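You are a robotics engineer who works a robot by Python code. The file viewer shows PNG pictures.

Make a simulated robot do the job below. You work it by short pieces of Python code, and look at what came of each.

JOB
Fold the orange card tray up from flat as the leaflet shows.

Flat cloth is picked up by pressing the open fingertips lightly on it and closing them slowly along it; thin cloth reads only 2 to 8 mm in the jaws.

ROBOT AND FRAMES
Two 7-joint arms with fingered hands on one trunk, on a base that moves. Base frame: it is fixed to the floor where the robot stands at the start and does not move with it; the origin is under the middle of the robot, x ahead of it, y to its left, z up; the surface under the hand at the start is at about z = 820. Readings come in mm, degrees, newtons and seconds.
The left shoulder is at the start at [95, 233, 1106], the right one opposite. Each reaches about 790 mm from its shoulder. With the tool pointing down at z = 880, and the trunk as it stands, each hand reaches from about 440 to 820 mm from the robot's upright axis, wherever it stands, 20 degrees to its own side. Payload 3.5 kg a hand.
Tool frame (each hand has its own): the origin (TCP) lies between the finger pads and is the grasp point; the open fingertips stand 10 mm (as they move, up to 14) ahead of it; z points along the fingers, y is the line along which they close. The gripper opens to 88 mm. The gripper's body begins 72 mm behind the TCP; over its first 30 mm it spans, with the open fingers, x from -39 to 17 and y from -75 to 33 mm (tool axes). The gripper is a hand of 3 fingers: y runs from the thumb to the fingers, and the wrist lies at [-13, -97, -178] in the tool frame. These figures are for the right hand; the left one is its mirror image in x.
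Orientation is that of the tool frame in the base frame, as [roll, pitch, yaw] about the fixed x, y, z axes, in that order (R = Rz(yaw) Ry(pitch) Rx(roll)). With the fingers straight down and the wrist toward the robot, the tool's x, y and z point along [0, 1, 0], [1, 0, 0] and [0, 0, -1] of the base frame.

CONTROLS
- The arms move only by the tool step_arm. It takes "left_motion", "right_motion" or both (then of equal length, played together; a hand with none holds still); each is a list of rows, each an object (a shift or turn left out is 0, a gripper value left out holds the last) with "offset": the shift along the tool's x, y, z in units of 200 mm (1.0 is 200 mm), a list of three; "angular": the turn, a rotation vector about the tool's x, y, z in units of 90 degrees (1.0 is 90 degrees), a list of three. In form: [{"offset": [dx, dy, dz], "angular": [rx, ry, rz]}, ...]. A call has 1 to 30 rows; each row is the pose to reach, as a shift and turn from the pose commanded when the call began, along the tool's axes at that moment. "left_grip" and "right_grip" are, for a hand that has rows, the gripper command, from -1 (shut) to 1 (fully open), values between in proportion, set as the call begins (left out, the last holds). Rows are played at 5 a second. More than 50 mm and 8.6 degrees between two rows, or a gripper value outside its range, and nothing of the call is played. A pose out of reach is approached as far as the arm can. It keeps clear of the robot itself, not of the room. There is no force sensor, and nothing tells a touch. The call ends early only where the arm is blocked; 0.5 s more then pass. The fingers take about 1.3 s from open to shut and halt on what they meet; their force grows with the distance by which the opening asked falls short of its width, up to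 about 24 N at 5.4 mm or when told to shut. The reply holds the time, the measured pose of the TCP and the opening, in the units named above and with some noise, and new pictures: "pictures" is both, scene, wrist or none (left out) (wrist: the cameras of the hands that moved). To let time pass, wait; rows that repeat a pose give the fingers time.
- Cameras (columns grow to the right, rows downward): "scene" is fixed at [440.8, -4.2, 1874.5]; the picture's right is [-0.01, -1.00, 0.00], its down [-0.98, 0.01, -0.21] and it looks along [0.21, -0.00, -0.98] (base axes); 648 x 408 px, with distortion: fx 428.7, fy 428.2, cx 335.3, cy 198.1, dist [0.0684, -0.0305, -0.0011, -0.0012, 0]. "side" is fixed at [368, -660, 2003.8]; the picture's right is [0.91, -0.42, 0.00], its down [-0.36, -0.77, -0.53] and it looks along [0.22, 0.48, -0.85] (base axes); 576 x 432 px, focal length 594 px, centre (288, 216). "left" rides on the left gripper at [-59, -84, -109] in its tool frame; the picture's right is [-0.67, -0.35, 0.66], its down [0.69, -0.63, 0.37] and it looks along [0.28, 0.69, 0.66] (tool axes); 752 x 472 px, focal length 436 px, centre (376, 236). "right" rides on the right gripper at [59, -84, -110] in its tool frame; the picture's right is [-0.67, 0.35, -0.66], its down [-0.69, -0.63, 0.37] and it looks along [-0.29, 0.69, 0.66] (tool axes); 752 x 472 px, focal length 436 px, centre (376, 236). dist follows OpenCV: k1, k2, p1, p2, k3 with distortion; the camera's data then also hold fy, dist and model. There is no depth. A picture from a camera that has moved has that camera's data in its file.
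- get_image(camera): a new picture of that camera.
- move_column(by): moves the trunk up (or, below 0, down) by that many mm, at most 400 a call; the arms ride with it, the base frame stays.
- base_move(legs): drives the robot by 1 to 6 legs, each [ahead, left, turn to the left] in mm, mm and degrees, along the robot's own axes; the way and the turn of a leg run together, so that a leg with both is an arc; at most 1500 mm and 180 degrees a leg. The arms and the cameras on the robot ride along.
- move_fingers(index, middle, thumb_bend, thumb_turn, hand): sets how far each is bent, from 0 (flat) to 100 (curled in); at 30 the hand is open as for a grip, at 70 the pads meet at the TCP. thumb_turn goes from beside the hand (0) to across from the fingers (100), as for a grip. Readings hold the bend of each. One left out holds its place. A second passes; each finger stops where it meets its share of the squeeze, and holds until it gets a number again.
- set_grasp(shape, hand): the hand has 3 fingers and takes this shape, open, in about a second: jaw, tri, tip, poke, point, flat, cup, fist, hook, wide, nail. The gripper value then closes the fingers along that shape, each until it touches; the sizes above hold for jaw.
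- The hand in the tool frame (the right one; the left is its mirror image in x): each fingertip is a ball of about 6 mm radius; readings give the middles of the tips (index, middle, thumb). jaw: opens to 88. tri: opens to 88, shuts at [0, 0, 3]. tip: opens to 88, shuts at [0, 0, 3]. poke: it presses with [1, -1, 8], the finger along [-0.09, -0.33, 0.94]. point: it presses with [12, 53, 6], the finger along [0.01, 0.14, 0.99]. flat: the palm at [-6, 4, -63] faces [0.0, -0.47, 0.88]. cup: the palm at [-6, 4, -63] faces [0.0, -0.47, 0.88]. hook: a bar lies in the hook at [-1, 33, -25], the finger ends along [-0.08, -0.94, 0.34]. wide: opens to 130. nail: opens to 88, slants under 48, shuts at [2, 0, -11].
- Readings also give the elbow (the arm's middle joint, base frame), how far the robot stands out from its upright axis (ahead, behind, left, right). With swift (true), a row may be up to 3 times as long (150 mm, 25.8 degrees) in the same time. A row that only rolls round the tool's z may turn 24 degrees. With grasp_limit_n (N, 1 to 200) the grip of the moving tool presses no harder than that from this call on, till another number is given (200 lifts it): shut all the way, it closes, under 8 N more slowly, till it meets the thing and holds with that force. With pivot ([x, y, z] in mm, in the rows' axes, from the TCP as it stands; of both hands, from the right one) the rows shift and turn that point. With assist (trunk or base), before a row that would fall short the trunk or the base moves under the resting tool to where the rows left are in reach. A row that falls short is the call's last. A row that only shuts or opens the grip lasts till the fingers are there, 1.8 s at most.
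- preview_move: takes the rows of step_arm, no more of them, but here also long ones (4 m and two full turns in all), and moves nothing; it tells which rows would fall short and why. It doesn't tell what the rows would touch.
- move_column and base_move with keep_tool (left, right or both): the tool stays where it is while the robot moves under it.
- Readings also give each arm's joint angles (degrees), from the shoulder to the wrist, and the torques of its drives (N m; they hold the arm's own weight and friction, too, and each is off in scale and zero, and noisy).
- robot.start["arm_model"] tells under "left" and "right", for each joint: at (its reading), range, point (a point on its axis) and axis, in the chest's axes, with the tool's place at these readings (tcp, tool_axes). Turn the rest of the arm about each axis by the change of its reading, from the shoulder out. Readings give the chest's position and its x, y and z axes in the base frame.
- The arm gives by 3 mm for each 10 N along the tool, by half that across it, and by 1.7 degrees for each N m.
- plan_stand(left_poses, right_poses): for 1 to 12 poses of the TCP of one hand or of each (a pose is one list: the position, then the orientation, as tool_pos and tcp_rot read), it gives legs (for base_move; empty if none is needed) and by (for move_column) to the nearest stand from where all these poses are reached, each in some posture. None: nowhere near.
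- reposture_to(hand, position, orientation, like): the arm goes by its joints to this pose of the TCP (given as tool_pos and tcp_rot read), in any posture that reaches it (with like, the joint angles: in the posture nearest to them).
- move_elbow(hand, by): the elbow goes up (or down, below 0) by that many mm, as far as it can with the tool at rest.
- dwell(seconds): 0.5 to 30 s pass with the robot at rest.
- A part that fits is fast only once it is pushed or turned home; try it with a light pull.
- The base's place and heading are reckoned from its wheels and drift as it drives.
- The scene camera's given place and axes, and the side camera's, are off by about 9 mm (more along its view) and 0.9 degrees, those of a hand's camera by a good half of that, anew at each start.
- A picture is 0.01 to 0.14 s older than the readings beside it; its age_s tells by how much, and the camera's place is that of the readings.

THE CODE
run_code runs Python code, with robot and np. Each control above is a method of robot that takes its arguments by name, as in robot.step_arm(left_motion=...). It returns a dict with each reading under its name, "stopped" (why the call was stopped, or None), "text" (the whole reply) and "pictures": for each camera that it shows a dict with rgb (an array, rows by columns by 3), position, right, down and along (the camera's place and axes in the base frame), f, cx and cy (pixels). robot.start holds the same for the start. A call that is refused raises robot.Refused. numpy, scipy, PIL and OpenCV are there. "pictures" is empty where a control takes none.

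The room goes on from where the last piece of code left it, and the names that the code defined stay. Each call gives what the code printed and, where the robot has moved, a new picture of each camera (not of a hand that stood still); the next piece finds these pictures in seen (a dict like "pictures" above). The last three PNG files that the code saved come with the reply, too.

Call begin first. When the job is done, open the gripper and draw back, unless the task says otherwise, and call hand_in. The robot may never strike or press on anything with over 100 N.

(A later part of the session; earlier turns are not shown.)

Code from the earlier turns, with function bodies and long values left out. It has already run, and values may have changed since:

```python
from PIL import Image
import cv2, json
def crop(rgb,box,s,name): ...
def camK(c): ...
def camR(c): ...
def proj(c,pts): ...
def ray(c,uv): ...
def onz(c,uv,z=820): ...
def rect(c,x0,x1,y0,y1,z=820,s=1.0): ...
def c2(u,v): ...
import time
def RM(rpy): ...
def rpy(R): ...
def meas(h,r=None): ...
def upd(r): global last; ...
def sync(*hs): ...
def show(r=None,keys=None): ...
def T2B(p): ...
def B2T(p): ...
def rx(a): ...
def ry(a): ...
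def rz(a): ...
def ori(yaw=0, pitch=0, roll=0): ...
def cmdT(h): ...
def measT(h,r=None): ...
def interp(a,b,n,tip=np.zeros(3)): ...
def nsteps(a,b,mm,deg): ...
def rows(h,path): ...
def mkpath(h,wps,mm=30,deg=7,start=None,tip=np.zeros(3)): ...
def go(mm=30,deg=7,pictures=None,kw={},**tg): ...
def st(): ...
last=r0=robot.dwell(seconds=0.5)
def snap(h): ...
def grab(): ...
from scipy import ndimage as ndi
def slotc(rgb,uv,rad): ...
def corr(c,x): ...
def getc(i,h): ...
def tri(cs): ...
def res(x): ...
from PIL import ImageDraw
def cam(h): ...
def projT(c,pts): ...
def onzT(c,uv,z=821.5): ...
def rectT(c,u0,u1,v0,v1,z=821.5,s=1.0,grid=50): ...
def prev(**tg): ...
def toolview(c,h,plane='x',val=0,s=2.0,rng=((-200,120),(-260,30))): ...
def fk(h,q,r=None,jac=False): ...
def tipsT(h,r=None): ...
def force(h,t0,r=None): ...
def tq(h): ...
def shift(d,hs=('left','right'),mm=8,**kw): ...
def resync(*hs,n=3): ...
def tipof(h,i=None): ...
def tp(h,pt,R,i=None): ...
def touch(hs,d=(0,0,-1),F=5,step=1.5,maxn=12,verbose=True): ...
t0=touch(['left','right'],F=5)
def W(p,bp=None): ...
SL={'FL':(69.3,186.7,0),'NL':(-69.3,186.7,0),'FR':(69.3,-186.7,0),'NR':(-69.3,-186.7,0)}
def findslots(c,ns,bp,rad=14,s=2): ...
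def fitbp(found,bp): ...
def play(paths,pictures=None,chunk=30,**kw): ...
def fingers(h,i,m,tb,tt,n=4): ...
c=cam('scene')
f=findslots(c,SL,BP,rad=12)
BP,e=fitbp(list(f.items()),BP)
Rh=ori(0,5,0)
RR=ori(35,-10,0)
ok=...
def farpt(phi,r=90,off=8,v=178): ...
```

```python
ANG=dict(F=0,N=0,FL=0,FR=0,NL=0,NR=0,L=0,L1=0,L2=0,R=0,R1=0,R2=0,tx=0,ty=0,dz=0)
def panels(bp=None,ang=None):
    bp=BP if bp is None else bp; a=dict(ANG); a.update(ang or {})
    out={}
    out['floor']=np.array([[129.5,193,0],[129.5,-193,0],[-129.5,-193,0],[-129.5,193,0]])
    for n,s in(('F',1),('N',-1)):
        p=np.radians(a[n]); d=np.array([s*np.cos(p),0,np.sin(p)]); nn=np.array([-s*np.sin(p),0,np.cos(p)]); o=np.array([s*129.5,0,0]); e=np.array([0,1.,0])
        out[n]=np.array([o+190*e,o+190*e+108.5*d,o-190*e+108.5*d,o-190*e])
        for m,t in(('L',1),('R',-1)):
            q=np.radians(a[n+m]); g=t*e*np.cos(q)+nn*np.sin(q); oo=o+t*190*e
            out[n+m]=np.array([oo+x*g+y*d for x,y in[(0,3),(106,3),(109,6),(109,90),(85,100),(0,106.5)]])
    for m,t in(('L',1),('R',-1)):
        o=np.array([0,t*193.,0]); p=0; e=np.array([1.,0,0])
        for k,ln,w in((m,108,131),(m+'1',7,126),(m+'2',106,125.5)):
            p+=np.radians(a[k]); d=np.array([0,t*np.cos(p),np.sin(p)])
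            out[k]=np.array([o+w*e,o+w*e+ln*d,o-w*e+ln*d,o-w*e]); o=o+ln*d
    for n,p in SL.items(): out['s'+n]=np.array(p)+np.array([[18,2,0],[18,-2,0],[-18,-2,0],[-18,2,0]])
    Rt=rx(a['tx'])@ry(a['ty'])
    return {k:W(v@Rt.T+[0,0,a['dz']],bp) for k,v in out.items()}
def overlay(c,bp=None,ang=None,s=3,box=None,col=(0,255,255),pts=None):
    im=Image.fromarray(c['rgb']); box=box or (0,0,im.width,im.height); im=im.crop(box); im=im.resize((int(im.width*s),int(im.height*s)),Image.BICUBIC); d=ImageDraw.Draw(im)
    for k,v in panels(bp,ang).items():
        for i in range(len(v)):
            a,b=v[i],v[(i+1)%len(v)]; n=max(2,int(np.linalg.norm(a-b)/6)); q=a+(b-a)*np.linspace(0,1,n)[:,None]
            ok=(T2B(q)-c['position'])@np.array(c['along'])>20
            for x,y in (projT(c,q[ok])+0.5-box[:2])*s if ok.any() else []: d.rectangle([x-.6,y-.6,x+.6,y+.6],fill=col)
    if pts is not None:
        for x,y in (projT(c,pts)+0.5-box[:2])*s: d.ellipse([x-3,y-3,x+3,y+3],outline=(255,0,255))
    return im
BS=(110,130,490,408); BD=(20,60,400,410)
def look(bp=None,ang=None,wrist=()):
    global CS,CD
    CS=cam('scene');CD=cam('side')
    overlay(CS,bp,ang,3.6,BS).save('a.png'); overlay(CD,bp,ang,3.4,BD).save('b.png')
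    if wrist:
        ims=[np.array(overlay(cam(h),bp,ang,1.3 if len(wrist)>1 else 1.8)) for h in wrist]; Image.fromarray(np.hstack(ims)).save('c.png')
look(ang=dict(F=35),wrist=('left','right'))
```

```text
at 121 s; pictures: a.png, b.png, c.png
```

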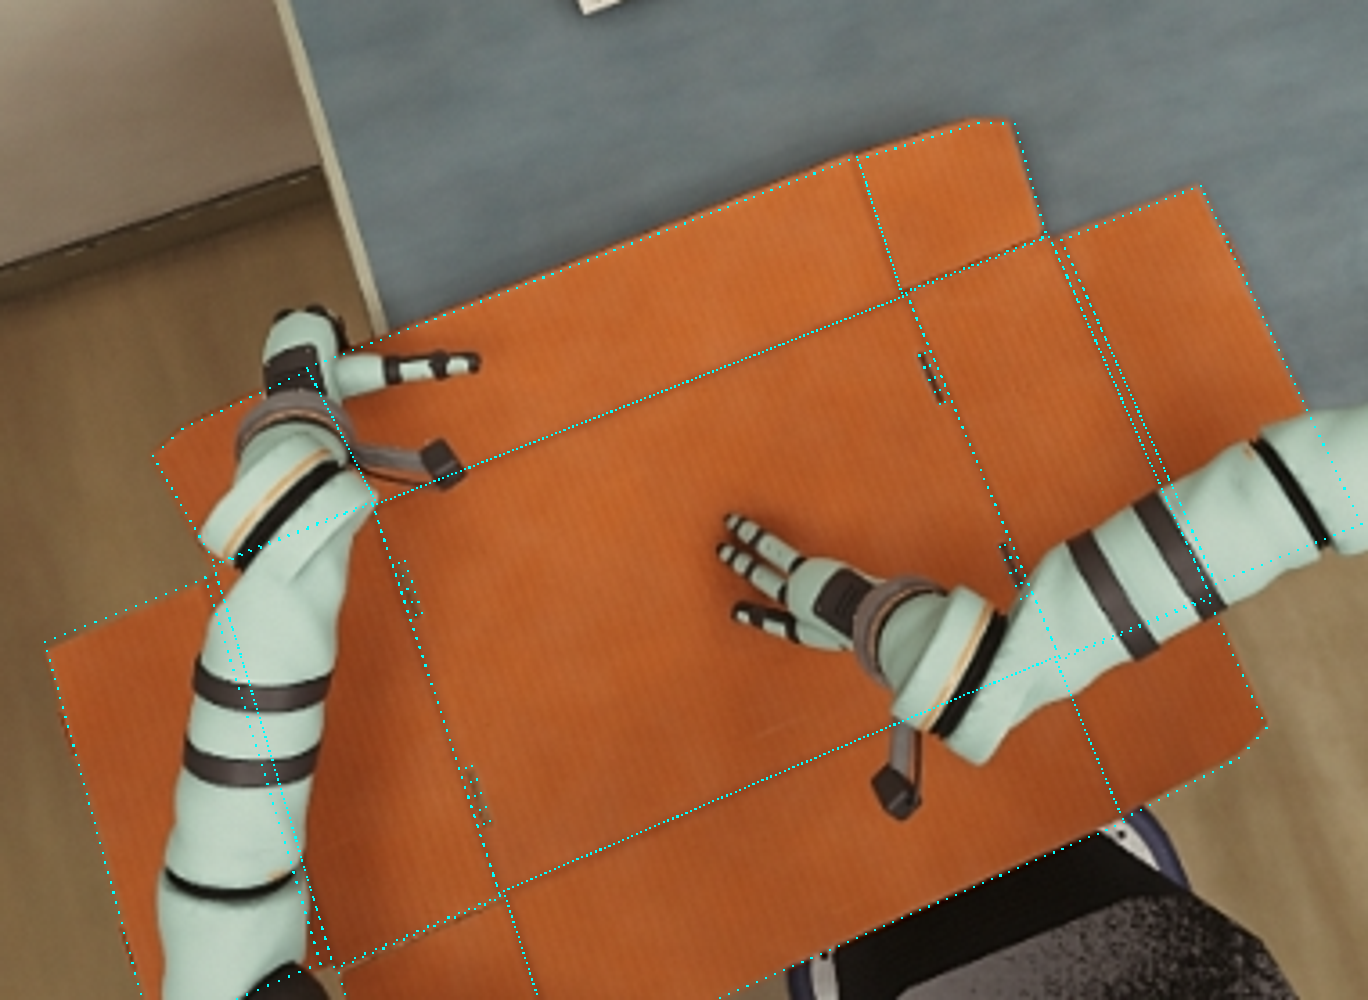

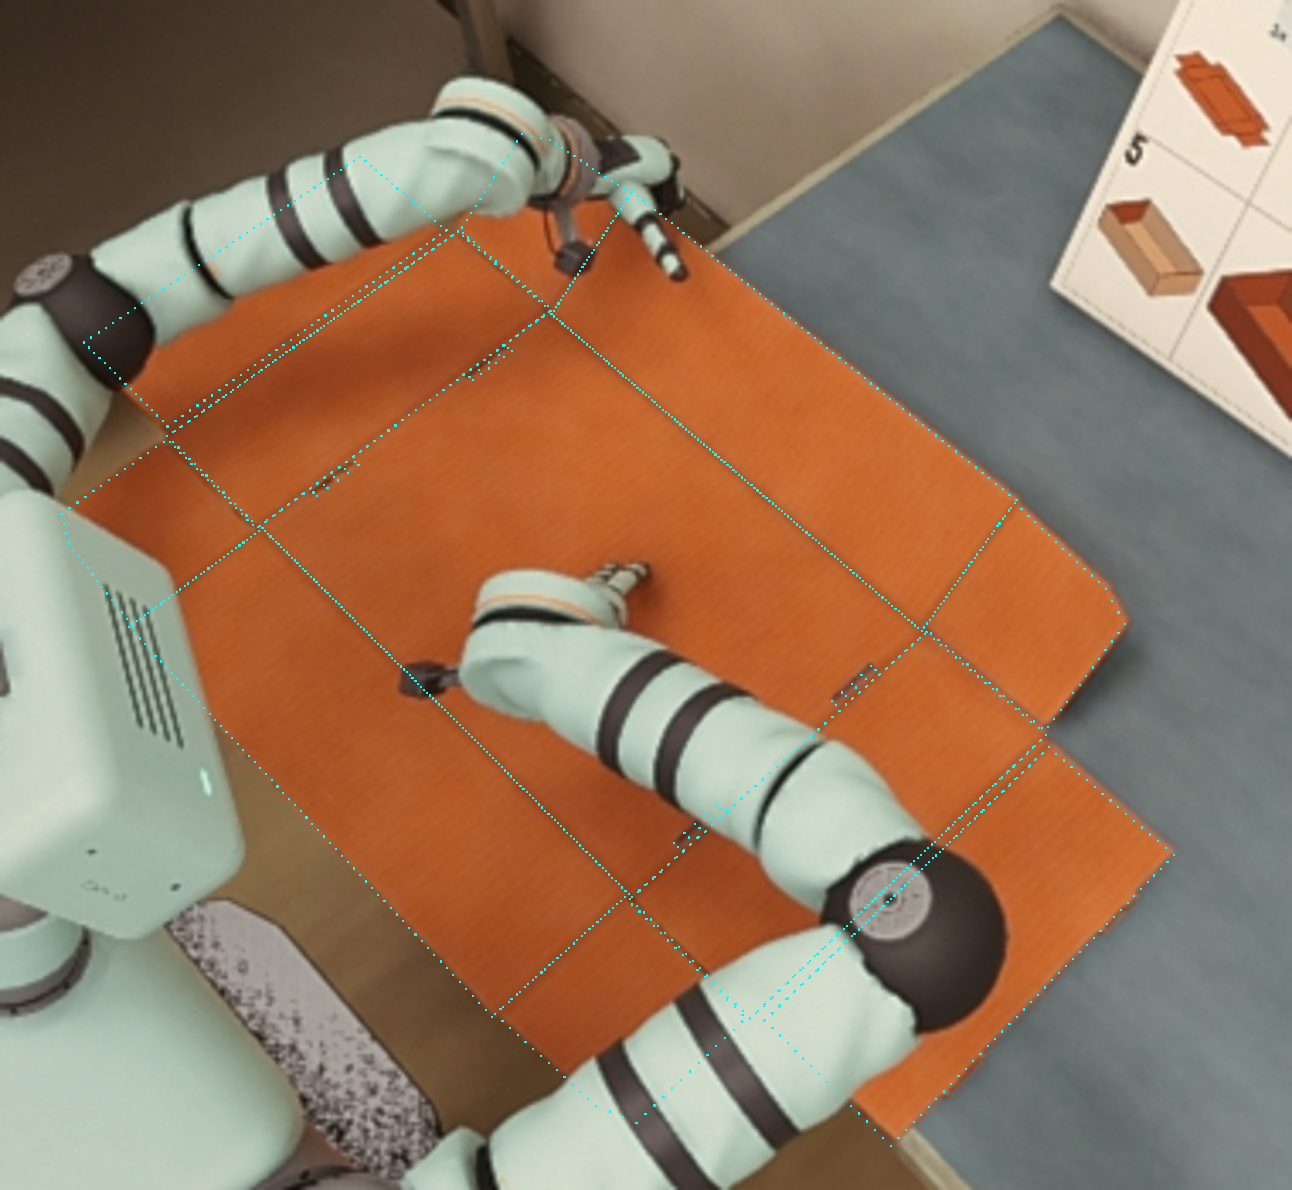

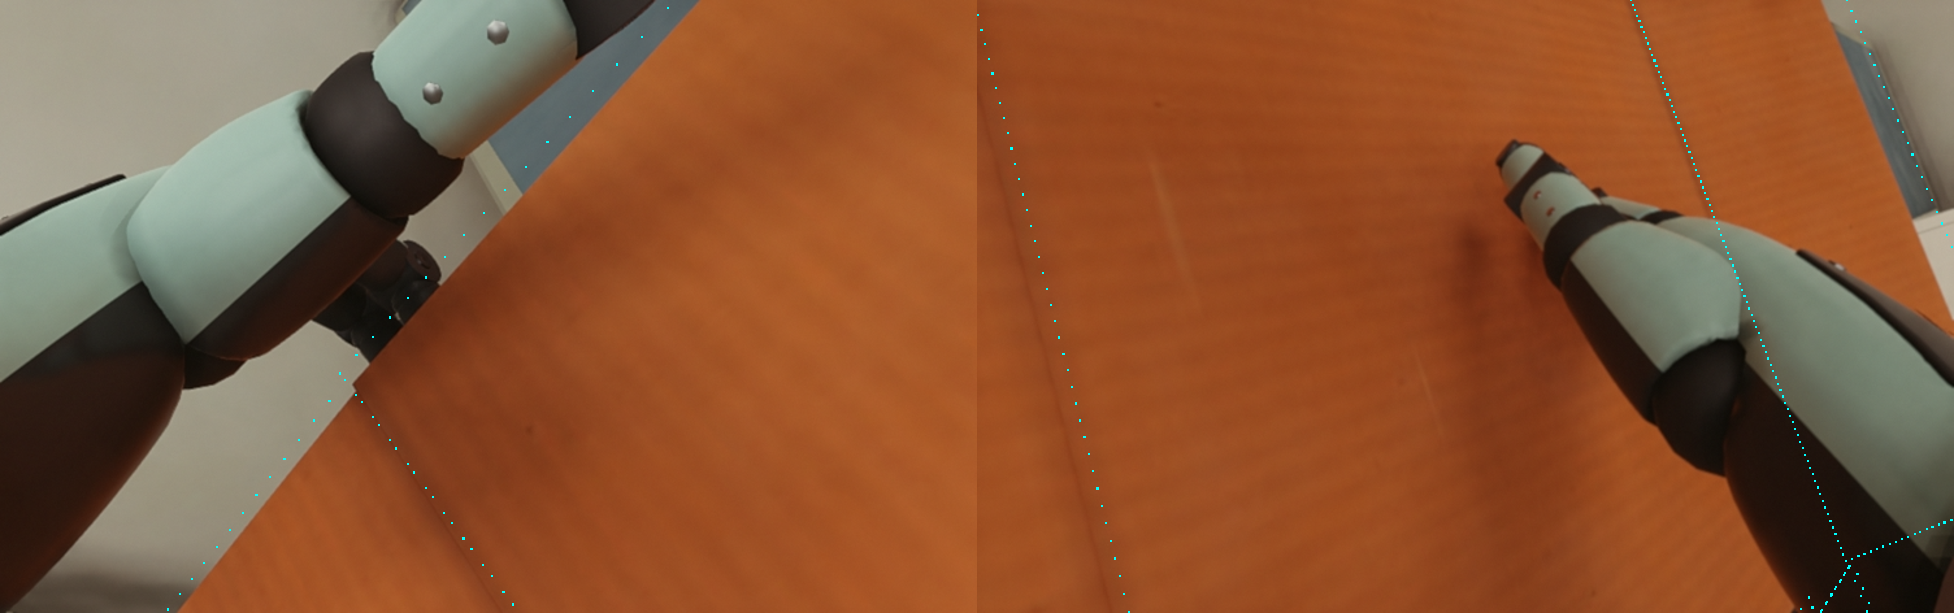

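```python
for ph in(50,65,80,90,100):
    go(mm=6,left=[tp('left',farpt(p),Rh) for p in (ph-5,ph)]); print(ph,force('left',t0['left']).round(1),last['left_bend'])
cA=cam('scene'); Image.fromarray(np.array(overlay(cA,None,dict(F=100),3.6,BS))).save('c.png')
go(mm=6,left=[tp('left',farpt(p),Rh) for p in (90,80,70,60,50)])
st()
look(ang=dict(F=65))
```

```text
50 [ 2.2  1.3 -4.3] [84.0, 85.0, 1.0, 0.0]
65 [ 2.2  1.9 -1.2] [83.0, 86.0, 1.0, 0.0]
80 [ 5.  -0.5 -0.3] [83.0, 84.0, 0.0, 0.0]
90 [ 1.6  0.1 -0.2] [84.0, 86.0, 0.0, 0.0]
100 [ 2.  -0.4 -0.4] [85.0, 88.0, 0.0, 0.0]
t 133.0 base [8.8, -219.6, 19.7] trunk [-105.0, 350.0] chest [  -0. -209. 1015.]
left T [650.4  76.2 862.6] err [-2.1  0.9  0.1] [ 0.4 -0.1  0.1] q [75.8, 59.2, -35.4, 82.1, 76.4, -85.0, 58.1] elb [288. 213. 957.] bend [84.0, 86.0, 0.0, 1.0]
right T [ 389.6 -173.1  823.4] err [-1.4  1.4  3.3] [ 0.6 -1.3  0.3] q [114.0, 41.8, -85.5, 117.4, 90.5, -78.6, 94.0] elb [ 350. -505. 1075.] bend [0.0, 0.0, 70.0, 0.0]
at 133 s; pictures: scene, left, side, c.png, a.png, b.png
```

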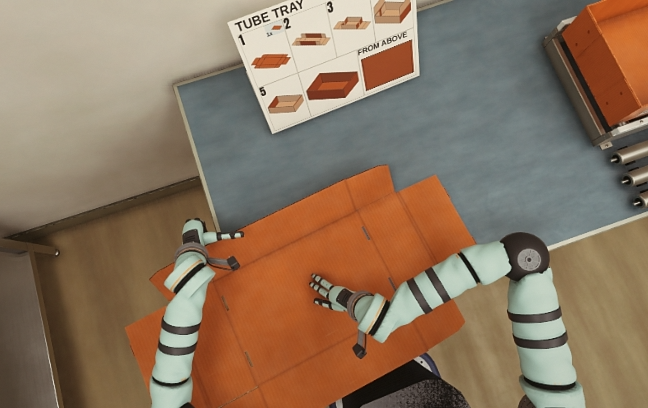

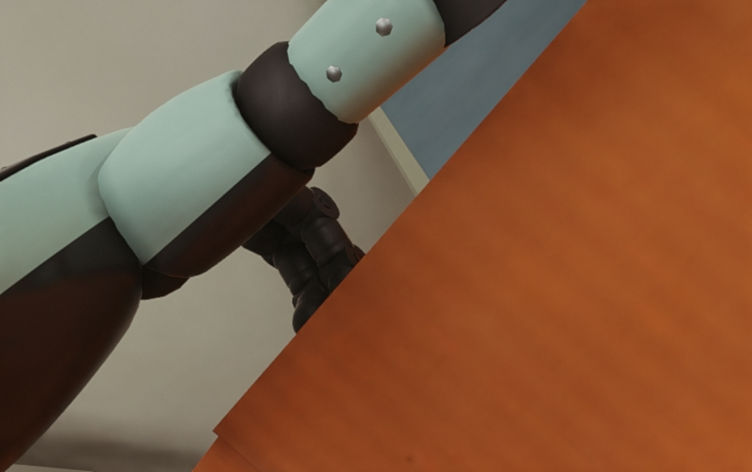

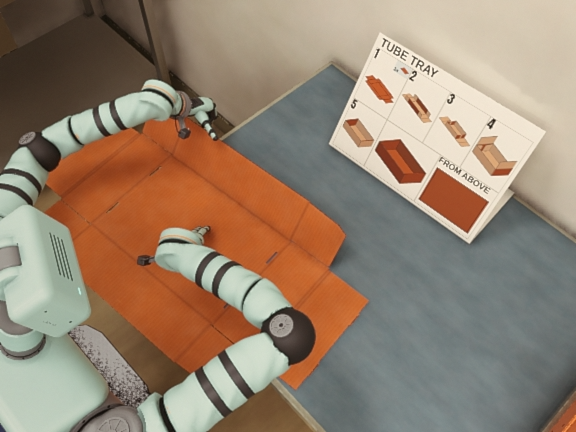

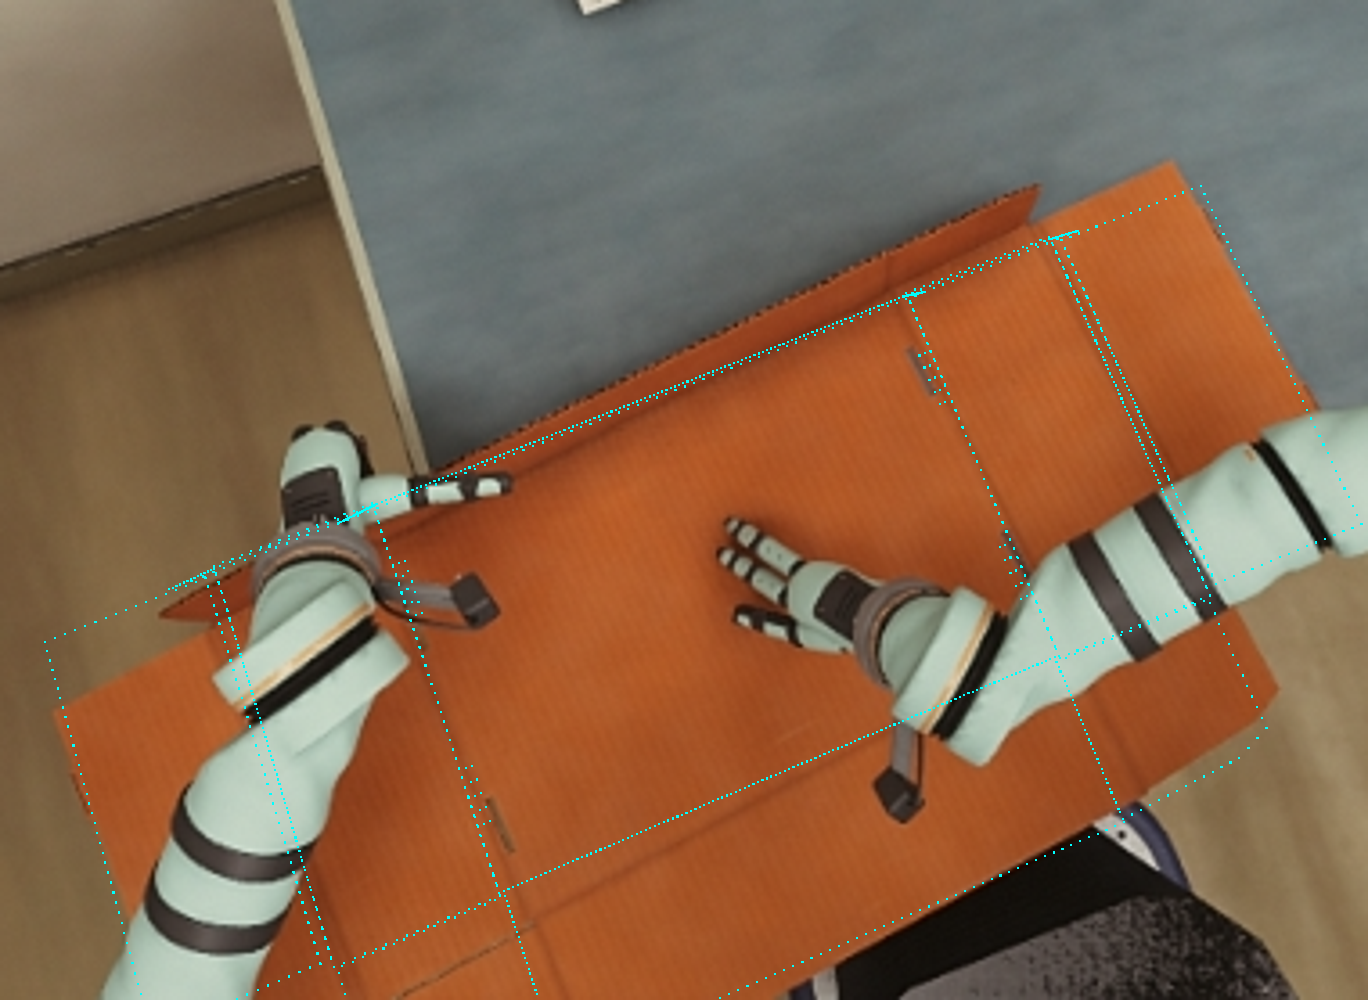

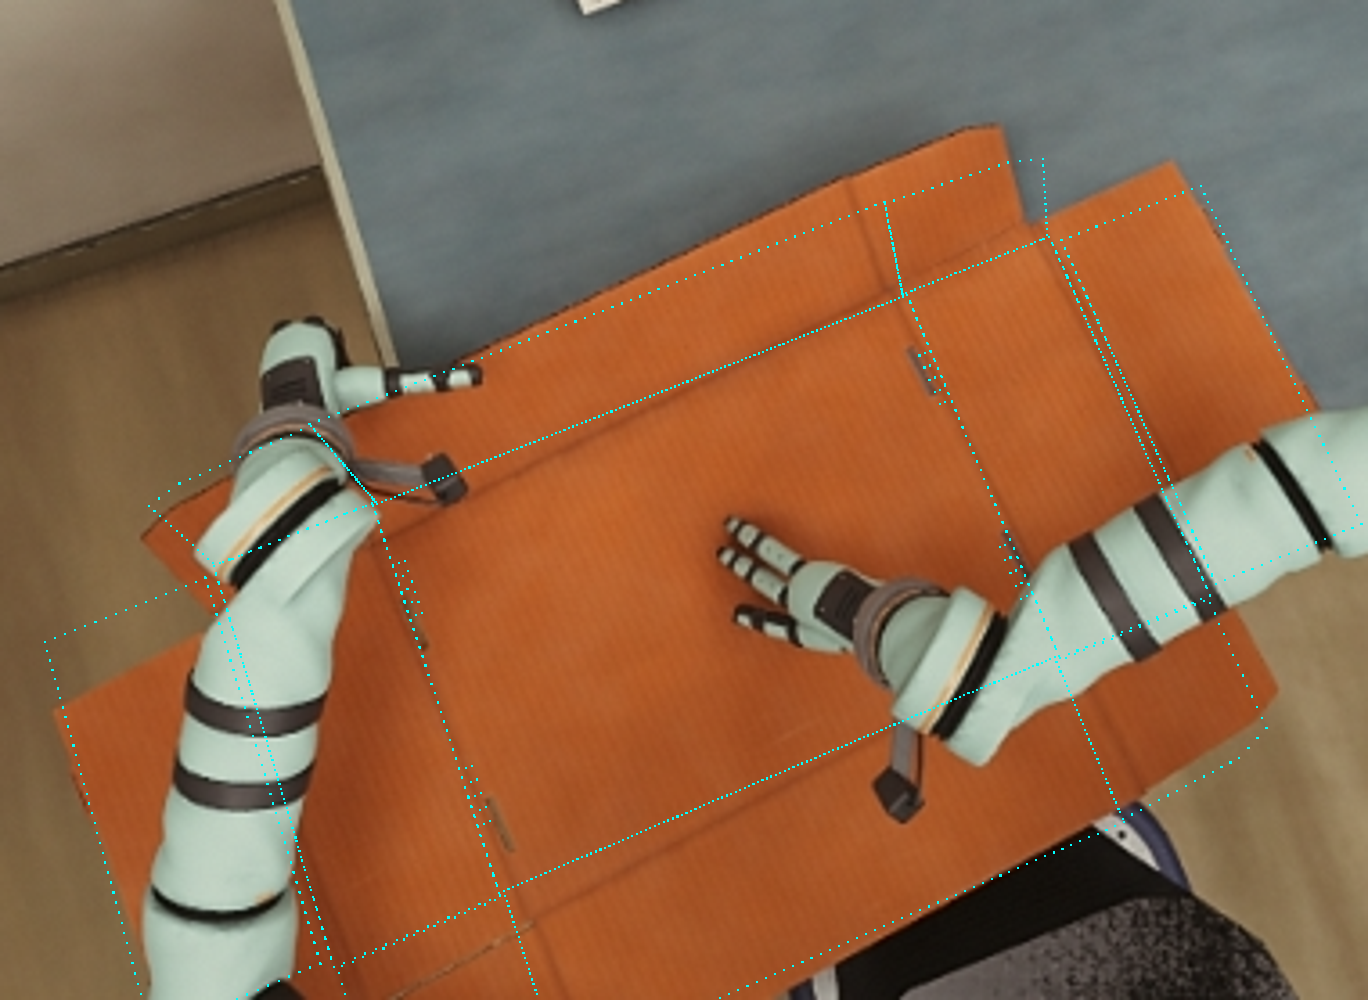

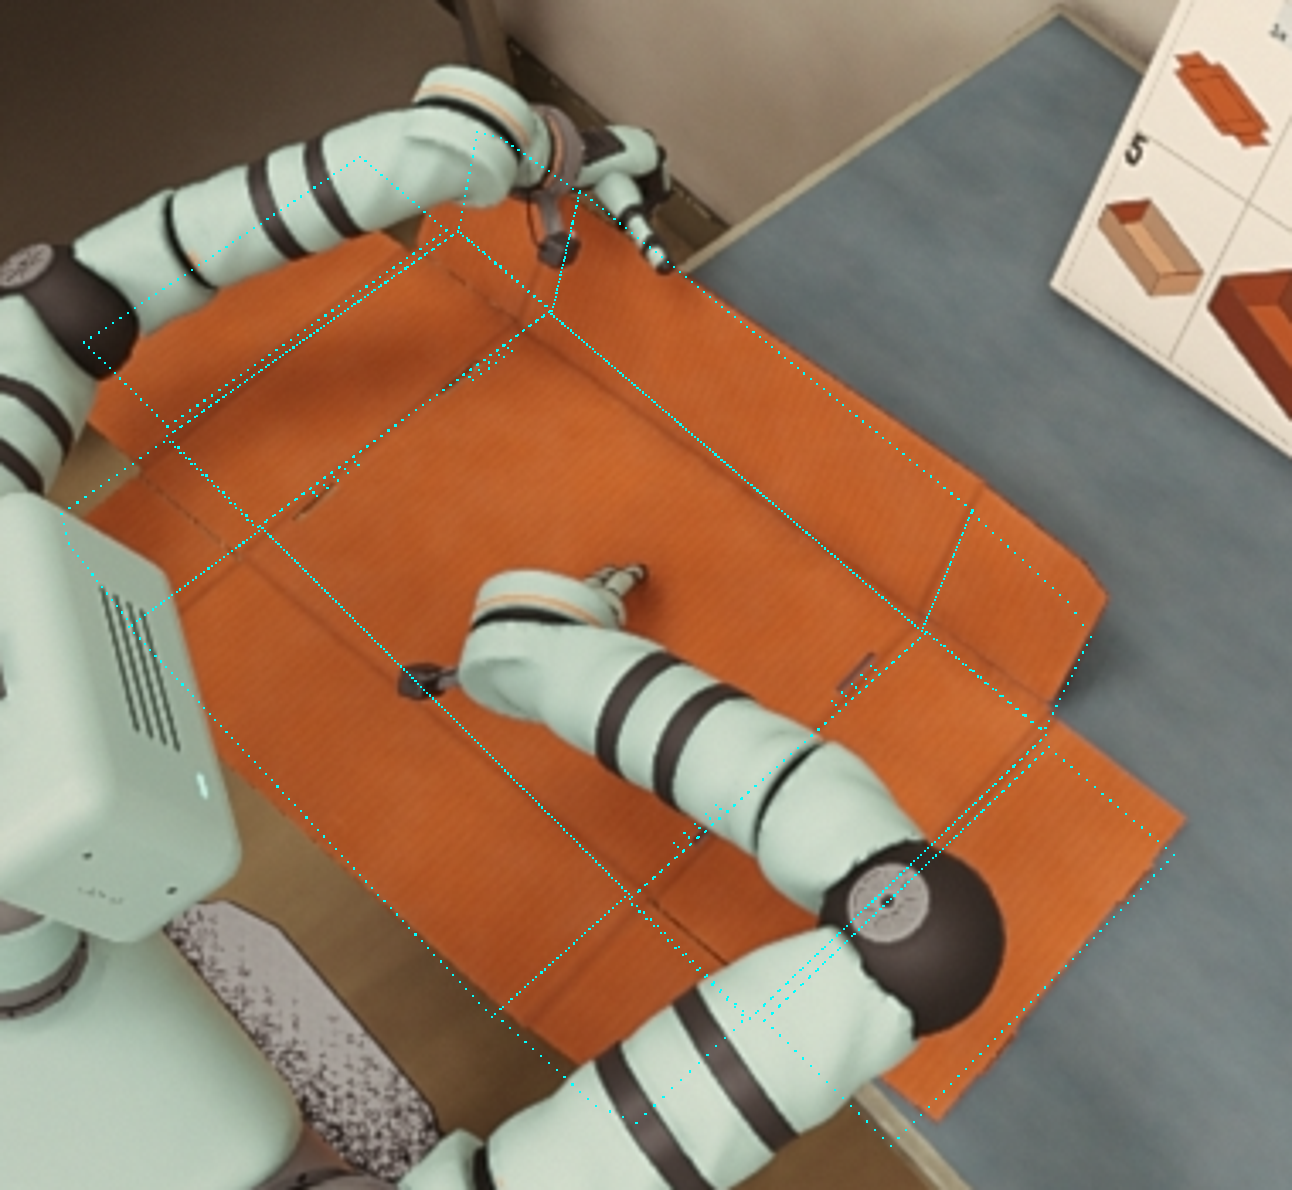

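```python
def edge_samples(bp,ang,keys=None,step=7):
    Pn=panels(bp,ang); pts=[];tan=[];own=[]
    base=panels(np.zeros(3),dict.fromkeys(ANG,0))
    for k,v in Pn.items():
        if k in('L1','R1'): continue
        for i in range(len(v)):
            a,b=v[i],v[(i+1)%len(v)]; ln=np.linalg.norm(base[k][i]-base[k][(i+1)%len(v)])
            if ln<10: continue
            n=max(2,int(ln/step)); s=(np.arange(n)+.5)/n
            pts.append(a+(b-a)*s[:,None]); tan.append(np.tile((b-a)/ln,(n,1))); own+=[k]*n
    return np.vstack(pts),np.vstack(tan),np.array(own),Pn
def visible(c,pts,Pn):
    o=B2T(c['position']); vis=(T2B(pts)-c['position'])@np.array(c['along'])>30
    for k,v in Pn.items():
        if k[0]=='s': continue
        n=np.cross(v[1]-v[0],v[-1]-v[0]); n/=np.linalg.norm(n); d=pts-o; den=d@n; den[np.abs(den)<1e-6]=1e-6
        t=((v[0]-o)@n)/den; X=o+d*t[:,None]; ins=(t>0)&((1-t)*np.linalg.norm(d,axis=1)>5)
        for i in range(len(v)):
            e=v[(i+1)%len(v)]-v[i]; ins&=np.cross(e,X-v[i])@n>0.5*np.linalg.norm(e)
        vis&=~ins
    return vis
def prepimg(c,sig):
    lab=cv2.cvtColor(c['rgb'],cv2.COLOR_RGB2LAB).astype(np.float32); r=c['rgb'].astype(float)
    org=((r[...,0]-r[...,1])/(r[...,0]+r[...,1]+10)>0.2)&(r[...,0]>70)
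    rob=((r[...,1]>r[...,0]+4)&(r[...,1]>r[...,2]+1)&(r[...,1]>110))
    near=(ndi.binary_dilation(org,iterations=int(2+2*sig))&~ndi.binary_dilation(rob,iterations=int(2+2*sig))).astype(np.float32)
    G=[]
    for ch,w in((0,0.7),(1,1.0)):
        G.append([w*ndi.gaussian_filter(lab[...,ch],sig,order=o)*sig*near for o in((0,1),(1,0))])
    return G
def fit(free,cs=None,bp=None,ang=None,sigs=(4,2,1),commit=True,scan={}):
    global BP
    cs=cs or [cam('scene'),cam('side')]; bp=np.array(BP if bp is None else bp,float); a=dict(ANG); a.update(ang or {})
    st_={'u':bp[0],'v':bp[1],'yaw':bp[2],**a}
    def un(s): return np.array([s['u'],s['v'],s['yaw']]),{k:s[k] for k in ANG}
    for sig in sigs:
        Gs=[prepimg(c,sig) for c in cs]
        def score(s,vs=None):
            pts,tan,own,Pn=edge_samples(*un(s)); tot=0
            for j,(c,G) in enumerate(zip(cs,Gs)):
                v=vs[j] if vs else visible(c,pts,Pn)
                uv=projT(c,pts[v]); t=projT(c,pts[v]+tan[v])-uv; ln=np.linalg.norm(t,axis=1); t/=ln[:,None]+1e-9
                g=0
                for gx,gy in G:
                    co=[uv[:,1],uv[:,0]]
                    g=g+(ndi.map_coordinates(gx,co,order=1)*-t[:,1]+ndi.map_coordinates(gy,co,order=1)*t[:,0])**2
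                tot+=(np.log1p(np.sqrt(g)/3)*np.minimum(1,ln/np.median(ln))).sum()
            return tot
        if sig==sigs[0]:
            for k,rg in scan.items():
                vals=np.arange(*rg); sc_=[score({**st_,k:x}) for x in vals]; st_[k]=float(vals[int(np.argmax(sc_))])
        pts,tan,own,Pn=edge_samples(*un(st_)); vs=[visible(c,pts,Pn) for c in cs]
        best=score(st_,vs)
        for mul in(1,.4):
            for it in range(8):
                imp=False
                for k in free:
                    stp=mul*sig*({'u':1.2,'v':1.2,'yaw':.25,'tx':.3,'ty':.3}.get(k,0.9))
                    for sg in(1,-1):
                        s2={**st_,k:st_[k]+sg*stp}; v=score(s2,vs)
                        if v>best: best=v; st_=s2; imp=True; break
                if not imp: break
    b,a=un(st_)
    if commit: BP=b; ANG.update(a)
    print('fit',b.round(1),{k:round(float(a[k]),1) for k in free if k in a})
    return b,a
POSE=['u','v','yaw']
t=time.time()
fit(POSE+['F'],cs=[cA],bp=[437,-104,5],ang=dict(F=85),commit=False)
fit(POSE+['F'],bp=[437,-104,5],ang=dict(F=57)); print(time.time()-t)
look()
```

```text
fit [ 432.4 -105.9    5.6] {'F': 85.2}
fit [ 437.7 -100.2    5.3] {'F': 54.7}
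4.2383058071136475
at 133 s; pictures: a.png, b.png
```

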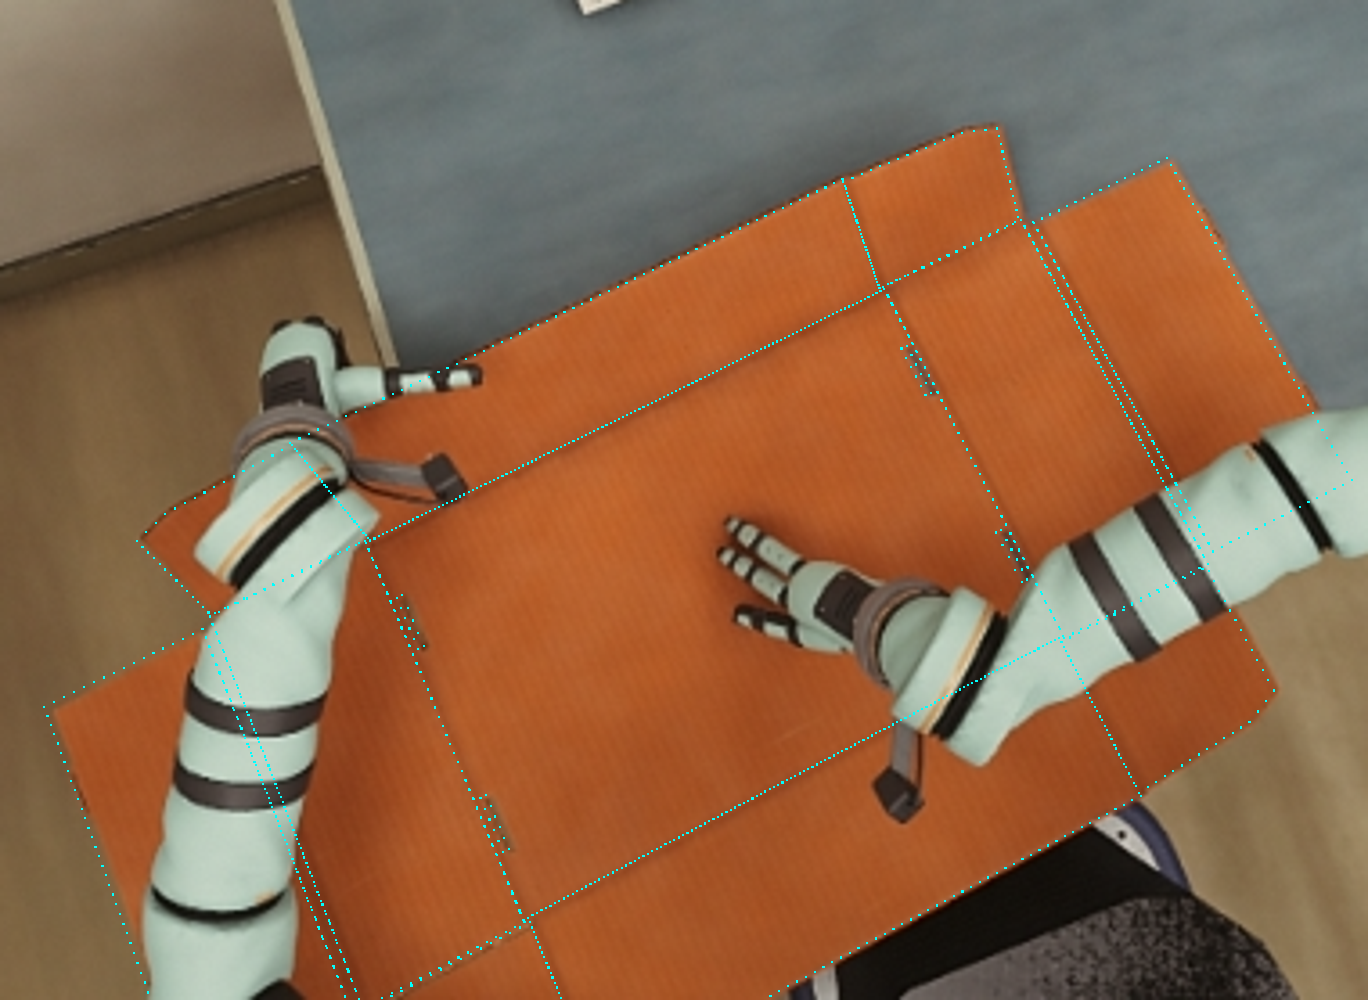

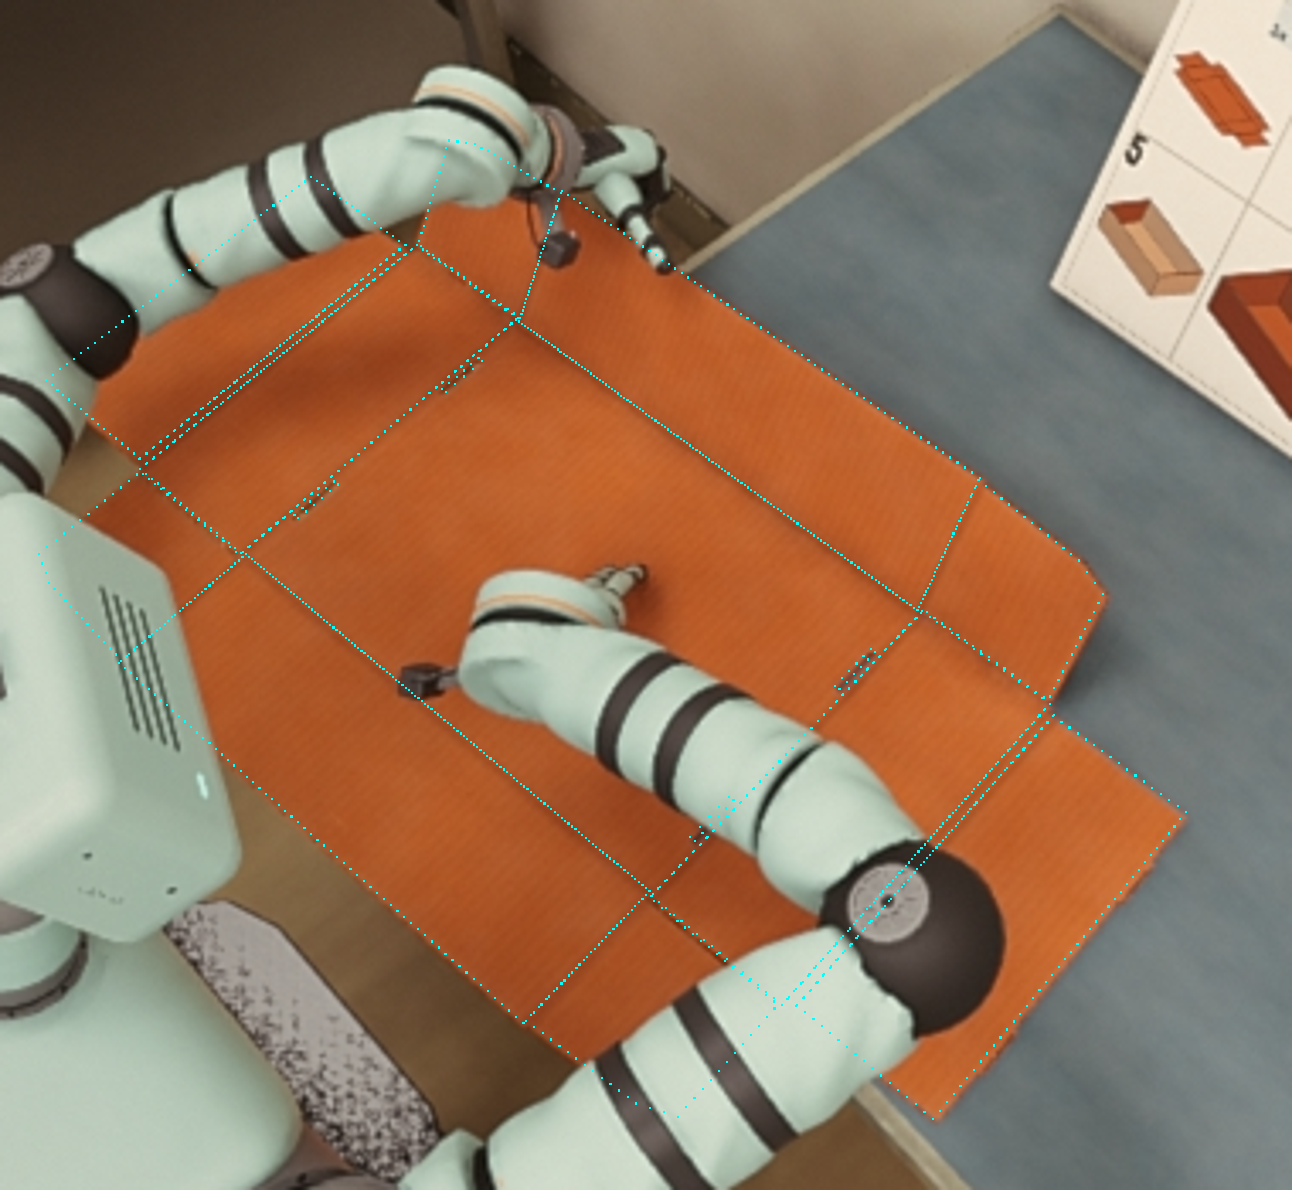

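```python
fit(POSE+['F','L','L2','N'])
Rh=ori(BP[2],5,0)
go(mm=12,left=[tp('left',farpt(45,92,8,175),Rh),tp('left',farpt(45,92,8,10),Rh)])
go(mm=7,left=[tp('left',farpt(p,90,8,10),Rh) for p in range(55,121,5)]); st()
fit(POSE+['F','L','L2','N'],ang=dict(F=115))
look()
```

```text
fit [438.  -99.9   5.3] {'F': 55.2, 'L': 2.2, 'L2': -8.8, 'N': 2.3}
t 143.1 base [8.8, -219.6, 19.7] trunk [-105.0, 350.0] chest [  -0. -208. 1016.]
left T [543.2 -82.6 882.9] err [0.5 0.  0.4] [ 0.2 -0.1  0.2] q [82.9, 51.2, -45.1, 110.3, 83.7, -119.5, 109.5] elb [319. 171. 961.] bend [84.0, 86.0, 0.0, 1.0]
right T [ 390.5 -173.5  823.1] err [-0.6  1.   3. ] [ 0.6 -1.4  0.1] q [113.7, 41.6, -85.7, 117.1, 90.1, -78.5, 94.0] elb [ 349. -503. 1077.] bend [0.0, 0.0, 70.0, 0.0]
fit [ 437.  -100.4    5.3] {'F': 114.1, 'L': 1.6, 'L2': -6.5, 'N': 2.2}
at 143 s; pictures: scene, left, side, a.png, b.png
```

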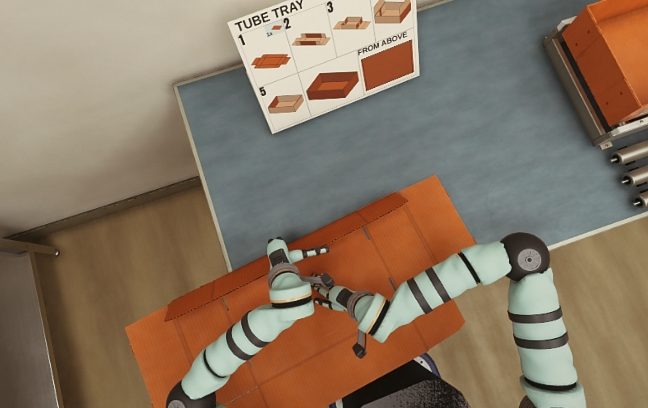

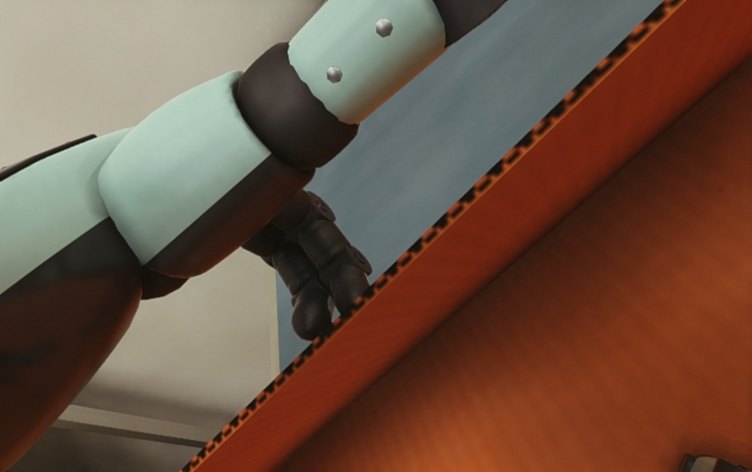

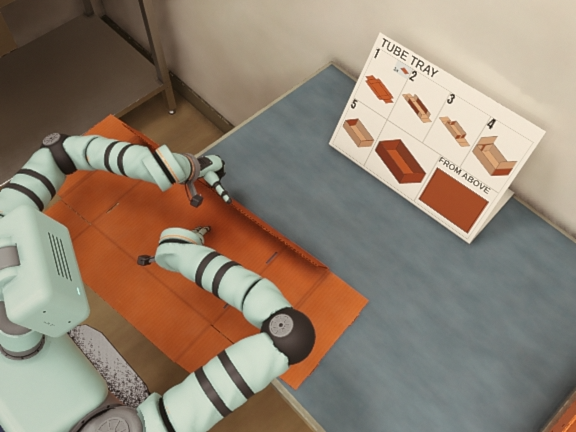

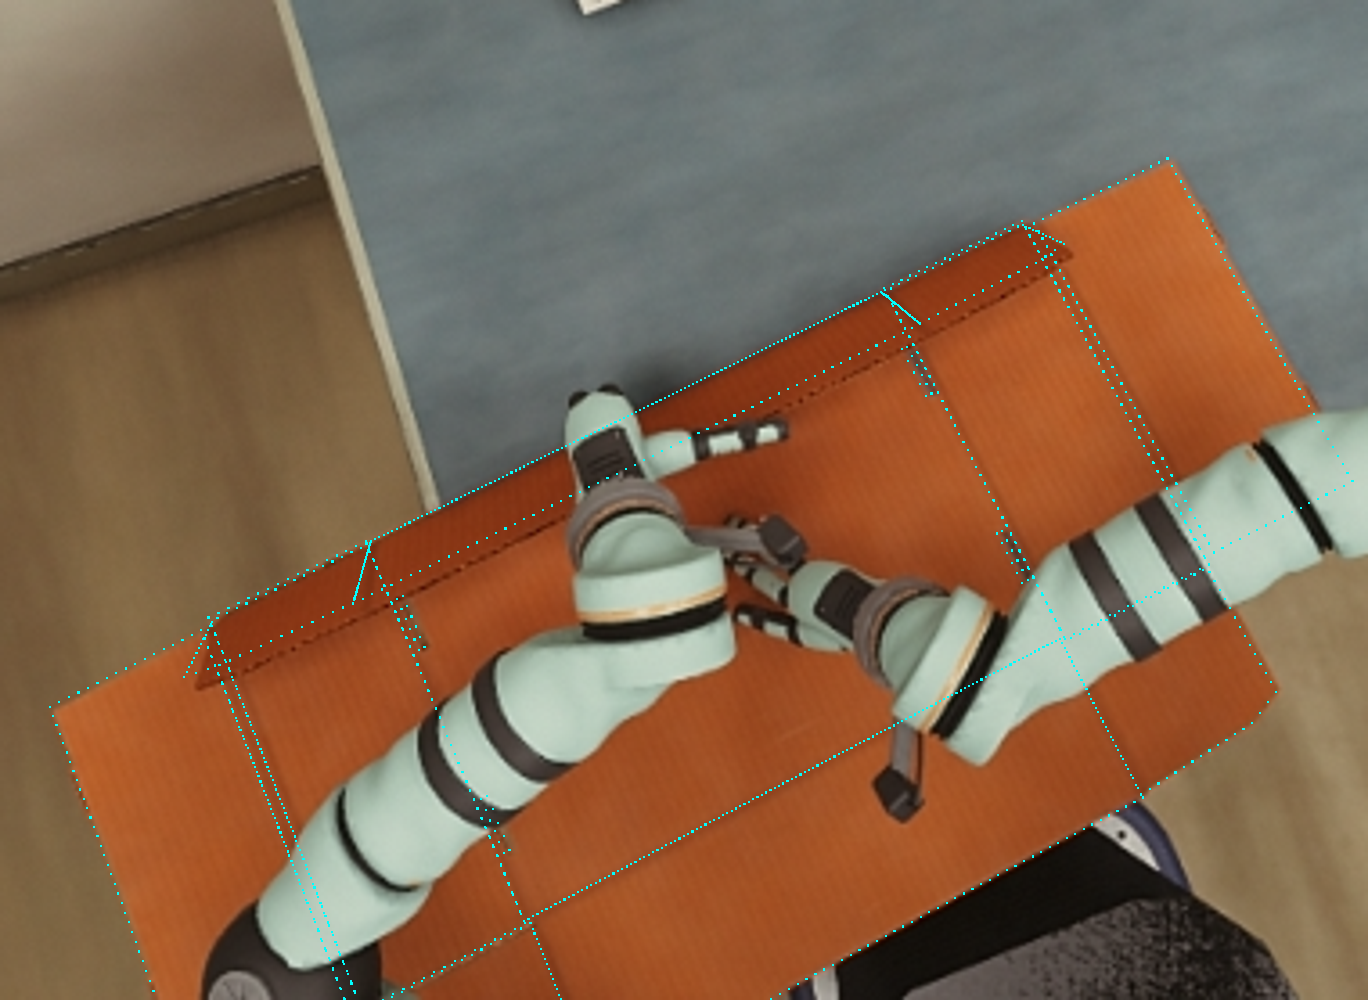

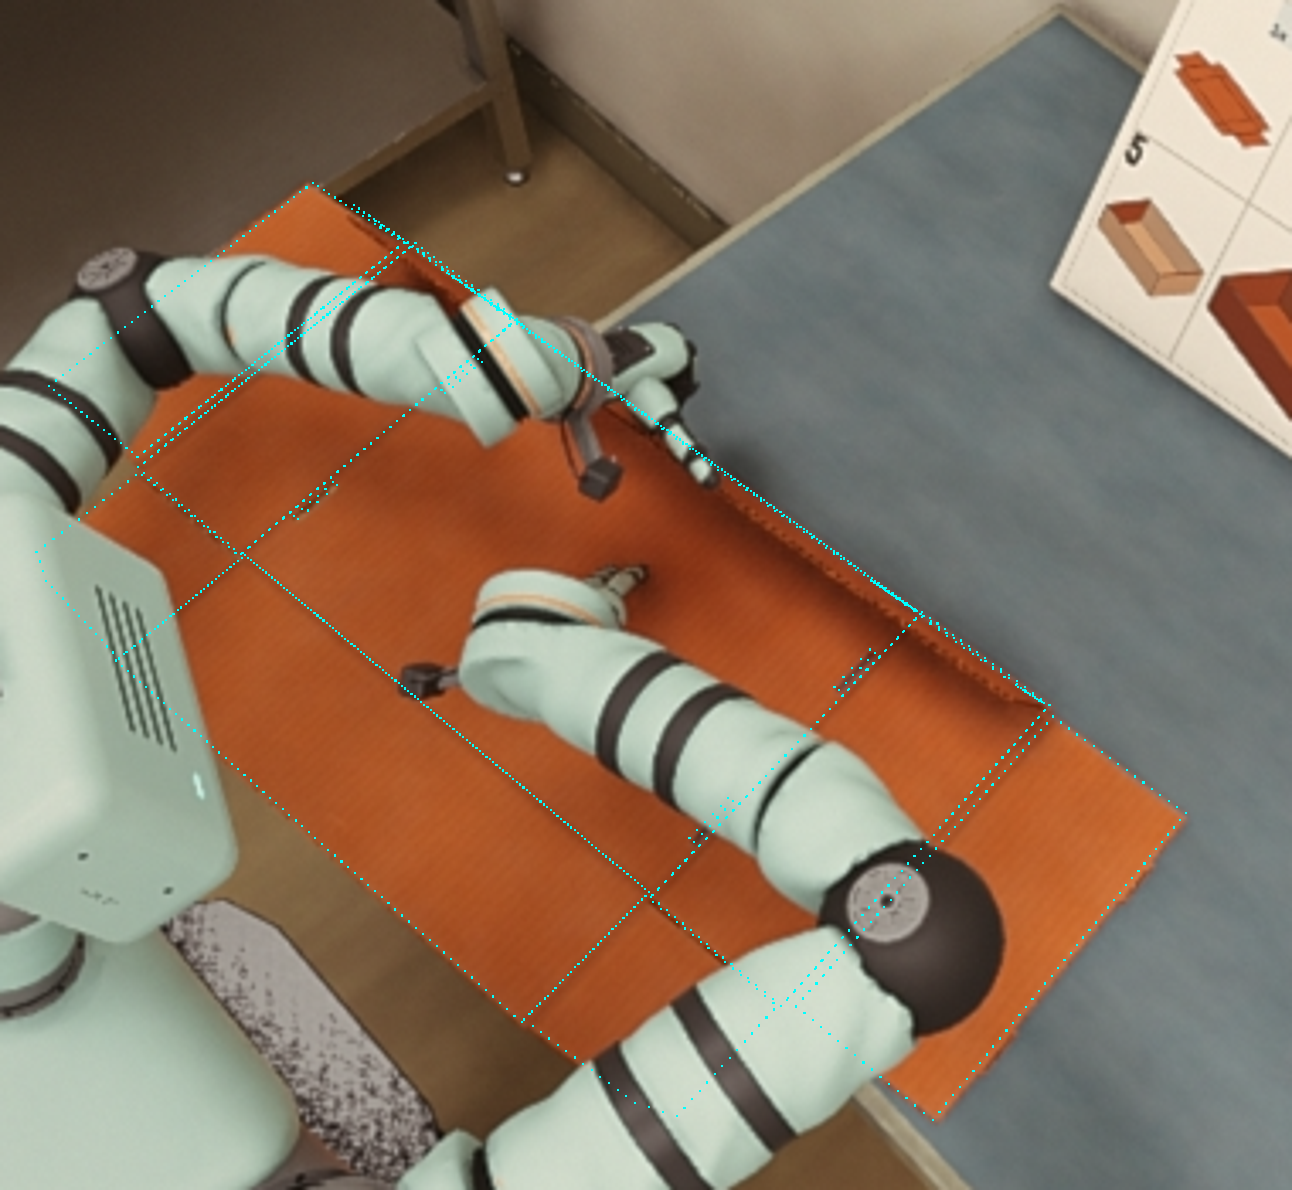

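```python
go(mm=7,left=[tp('left',farpt(p,90,8,10),Rh) for p in range(115,69,-5)]); upd(robot.dwell(seconds=2))
fit(POSE+['F','L','L2','N'],ang=dict(F=90),scan={'F':(70,110,1)})
look(wrist=('left','right'))
```

```text
fit [ 432.4 -106.4    5.4] {'F': 76.4, 'L': 6.8, 'L2': -11.2, 'N': -7.0}
at 149 s; pictures: scene, left, side, a.png, b.png, c.png
```

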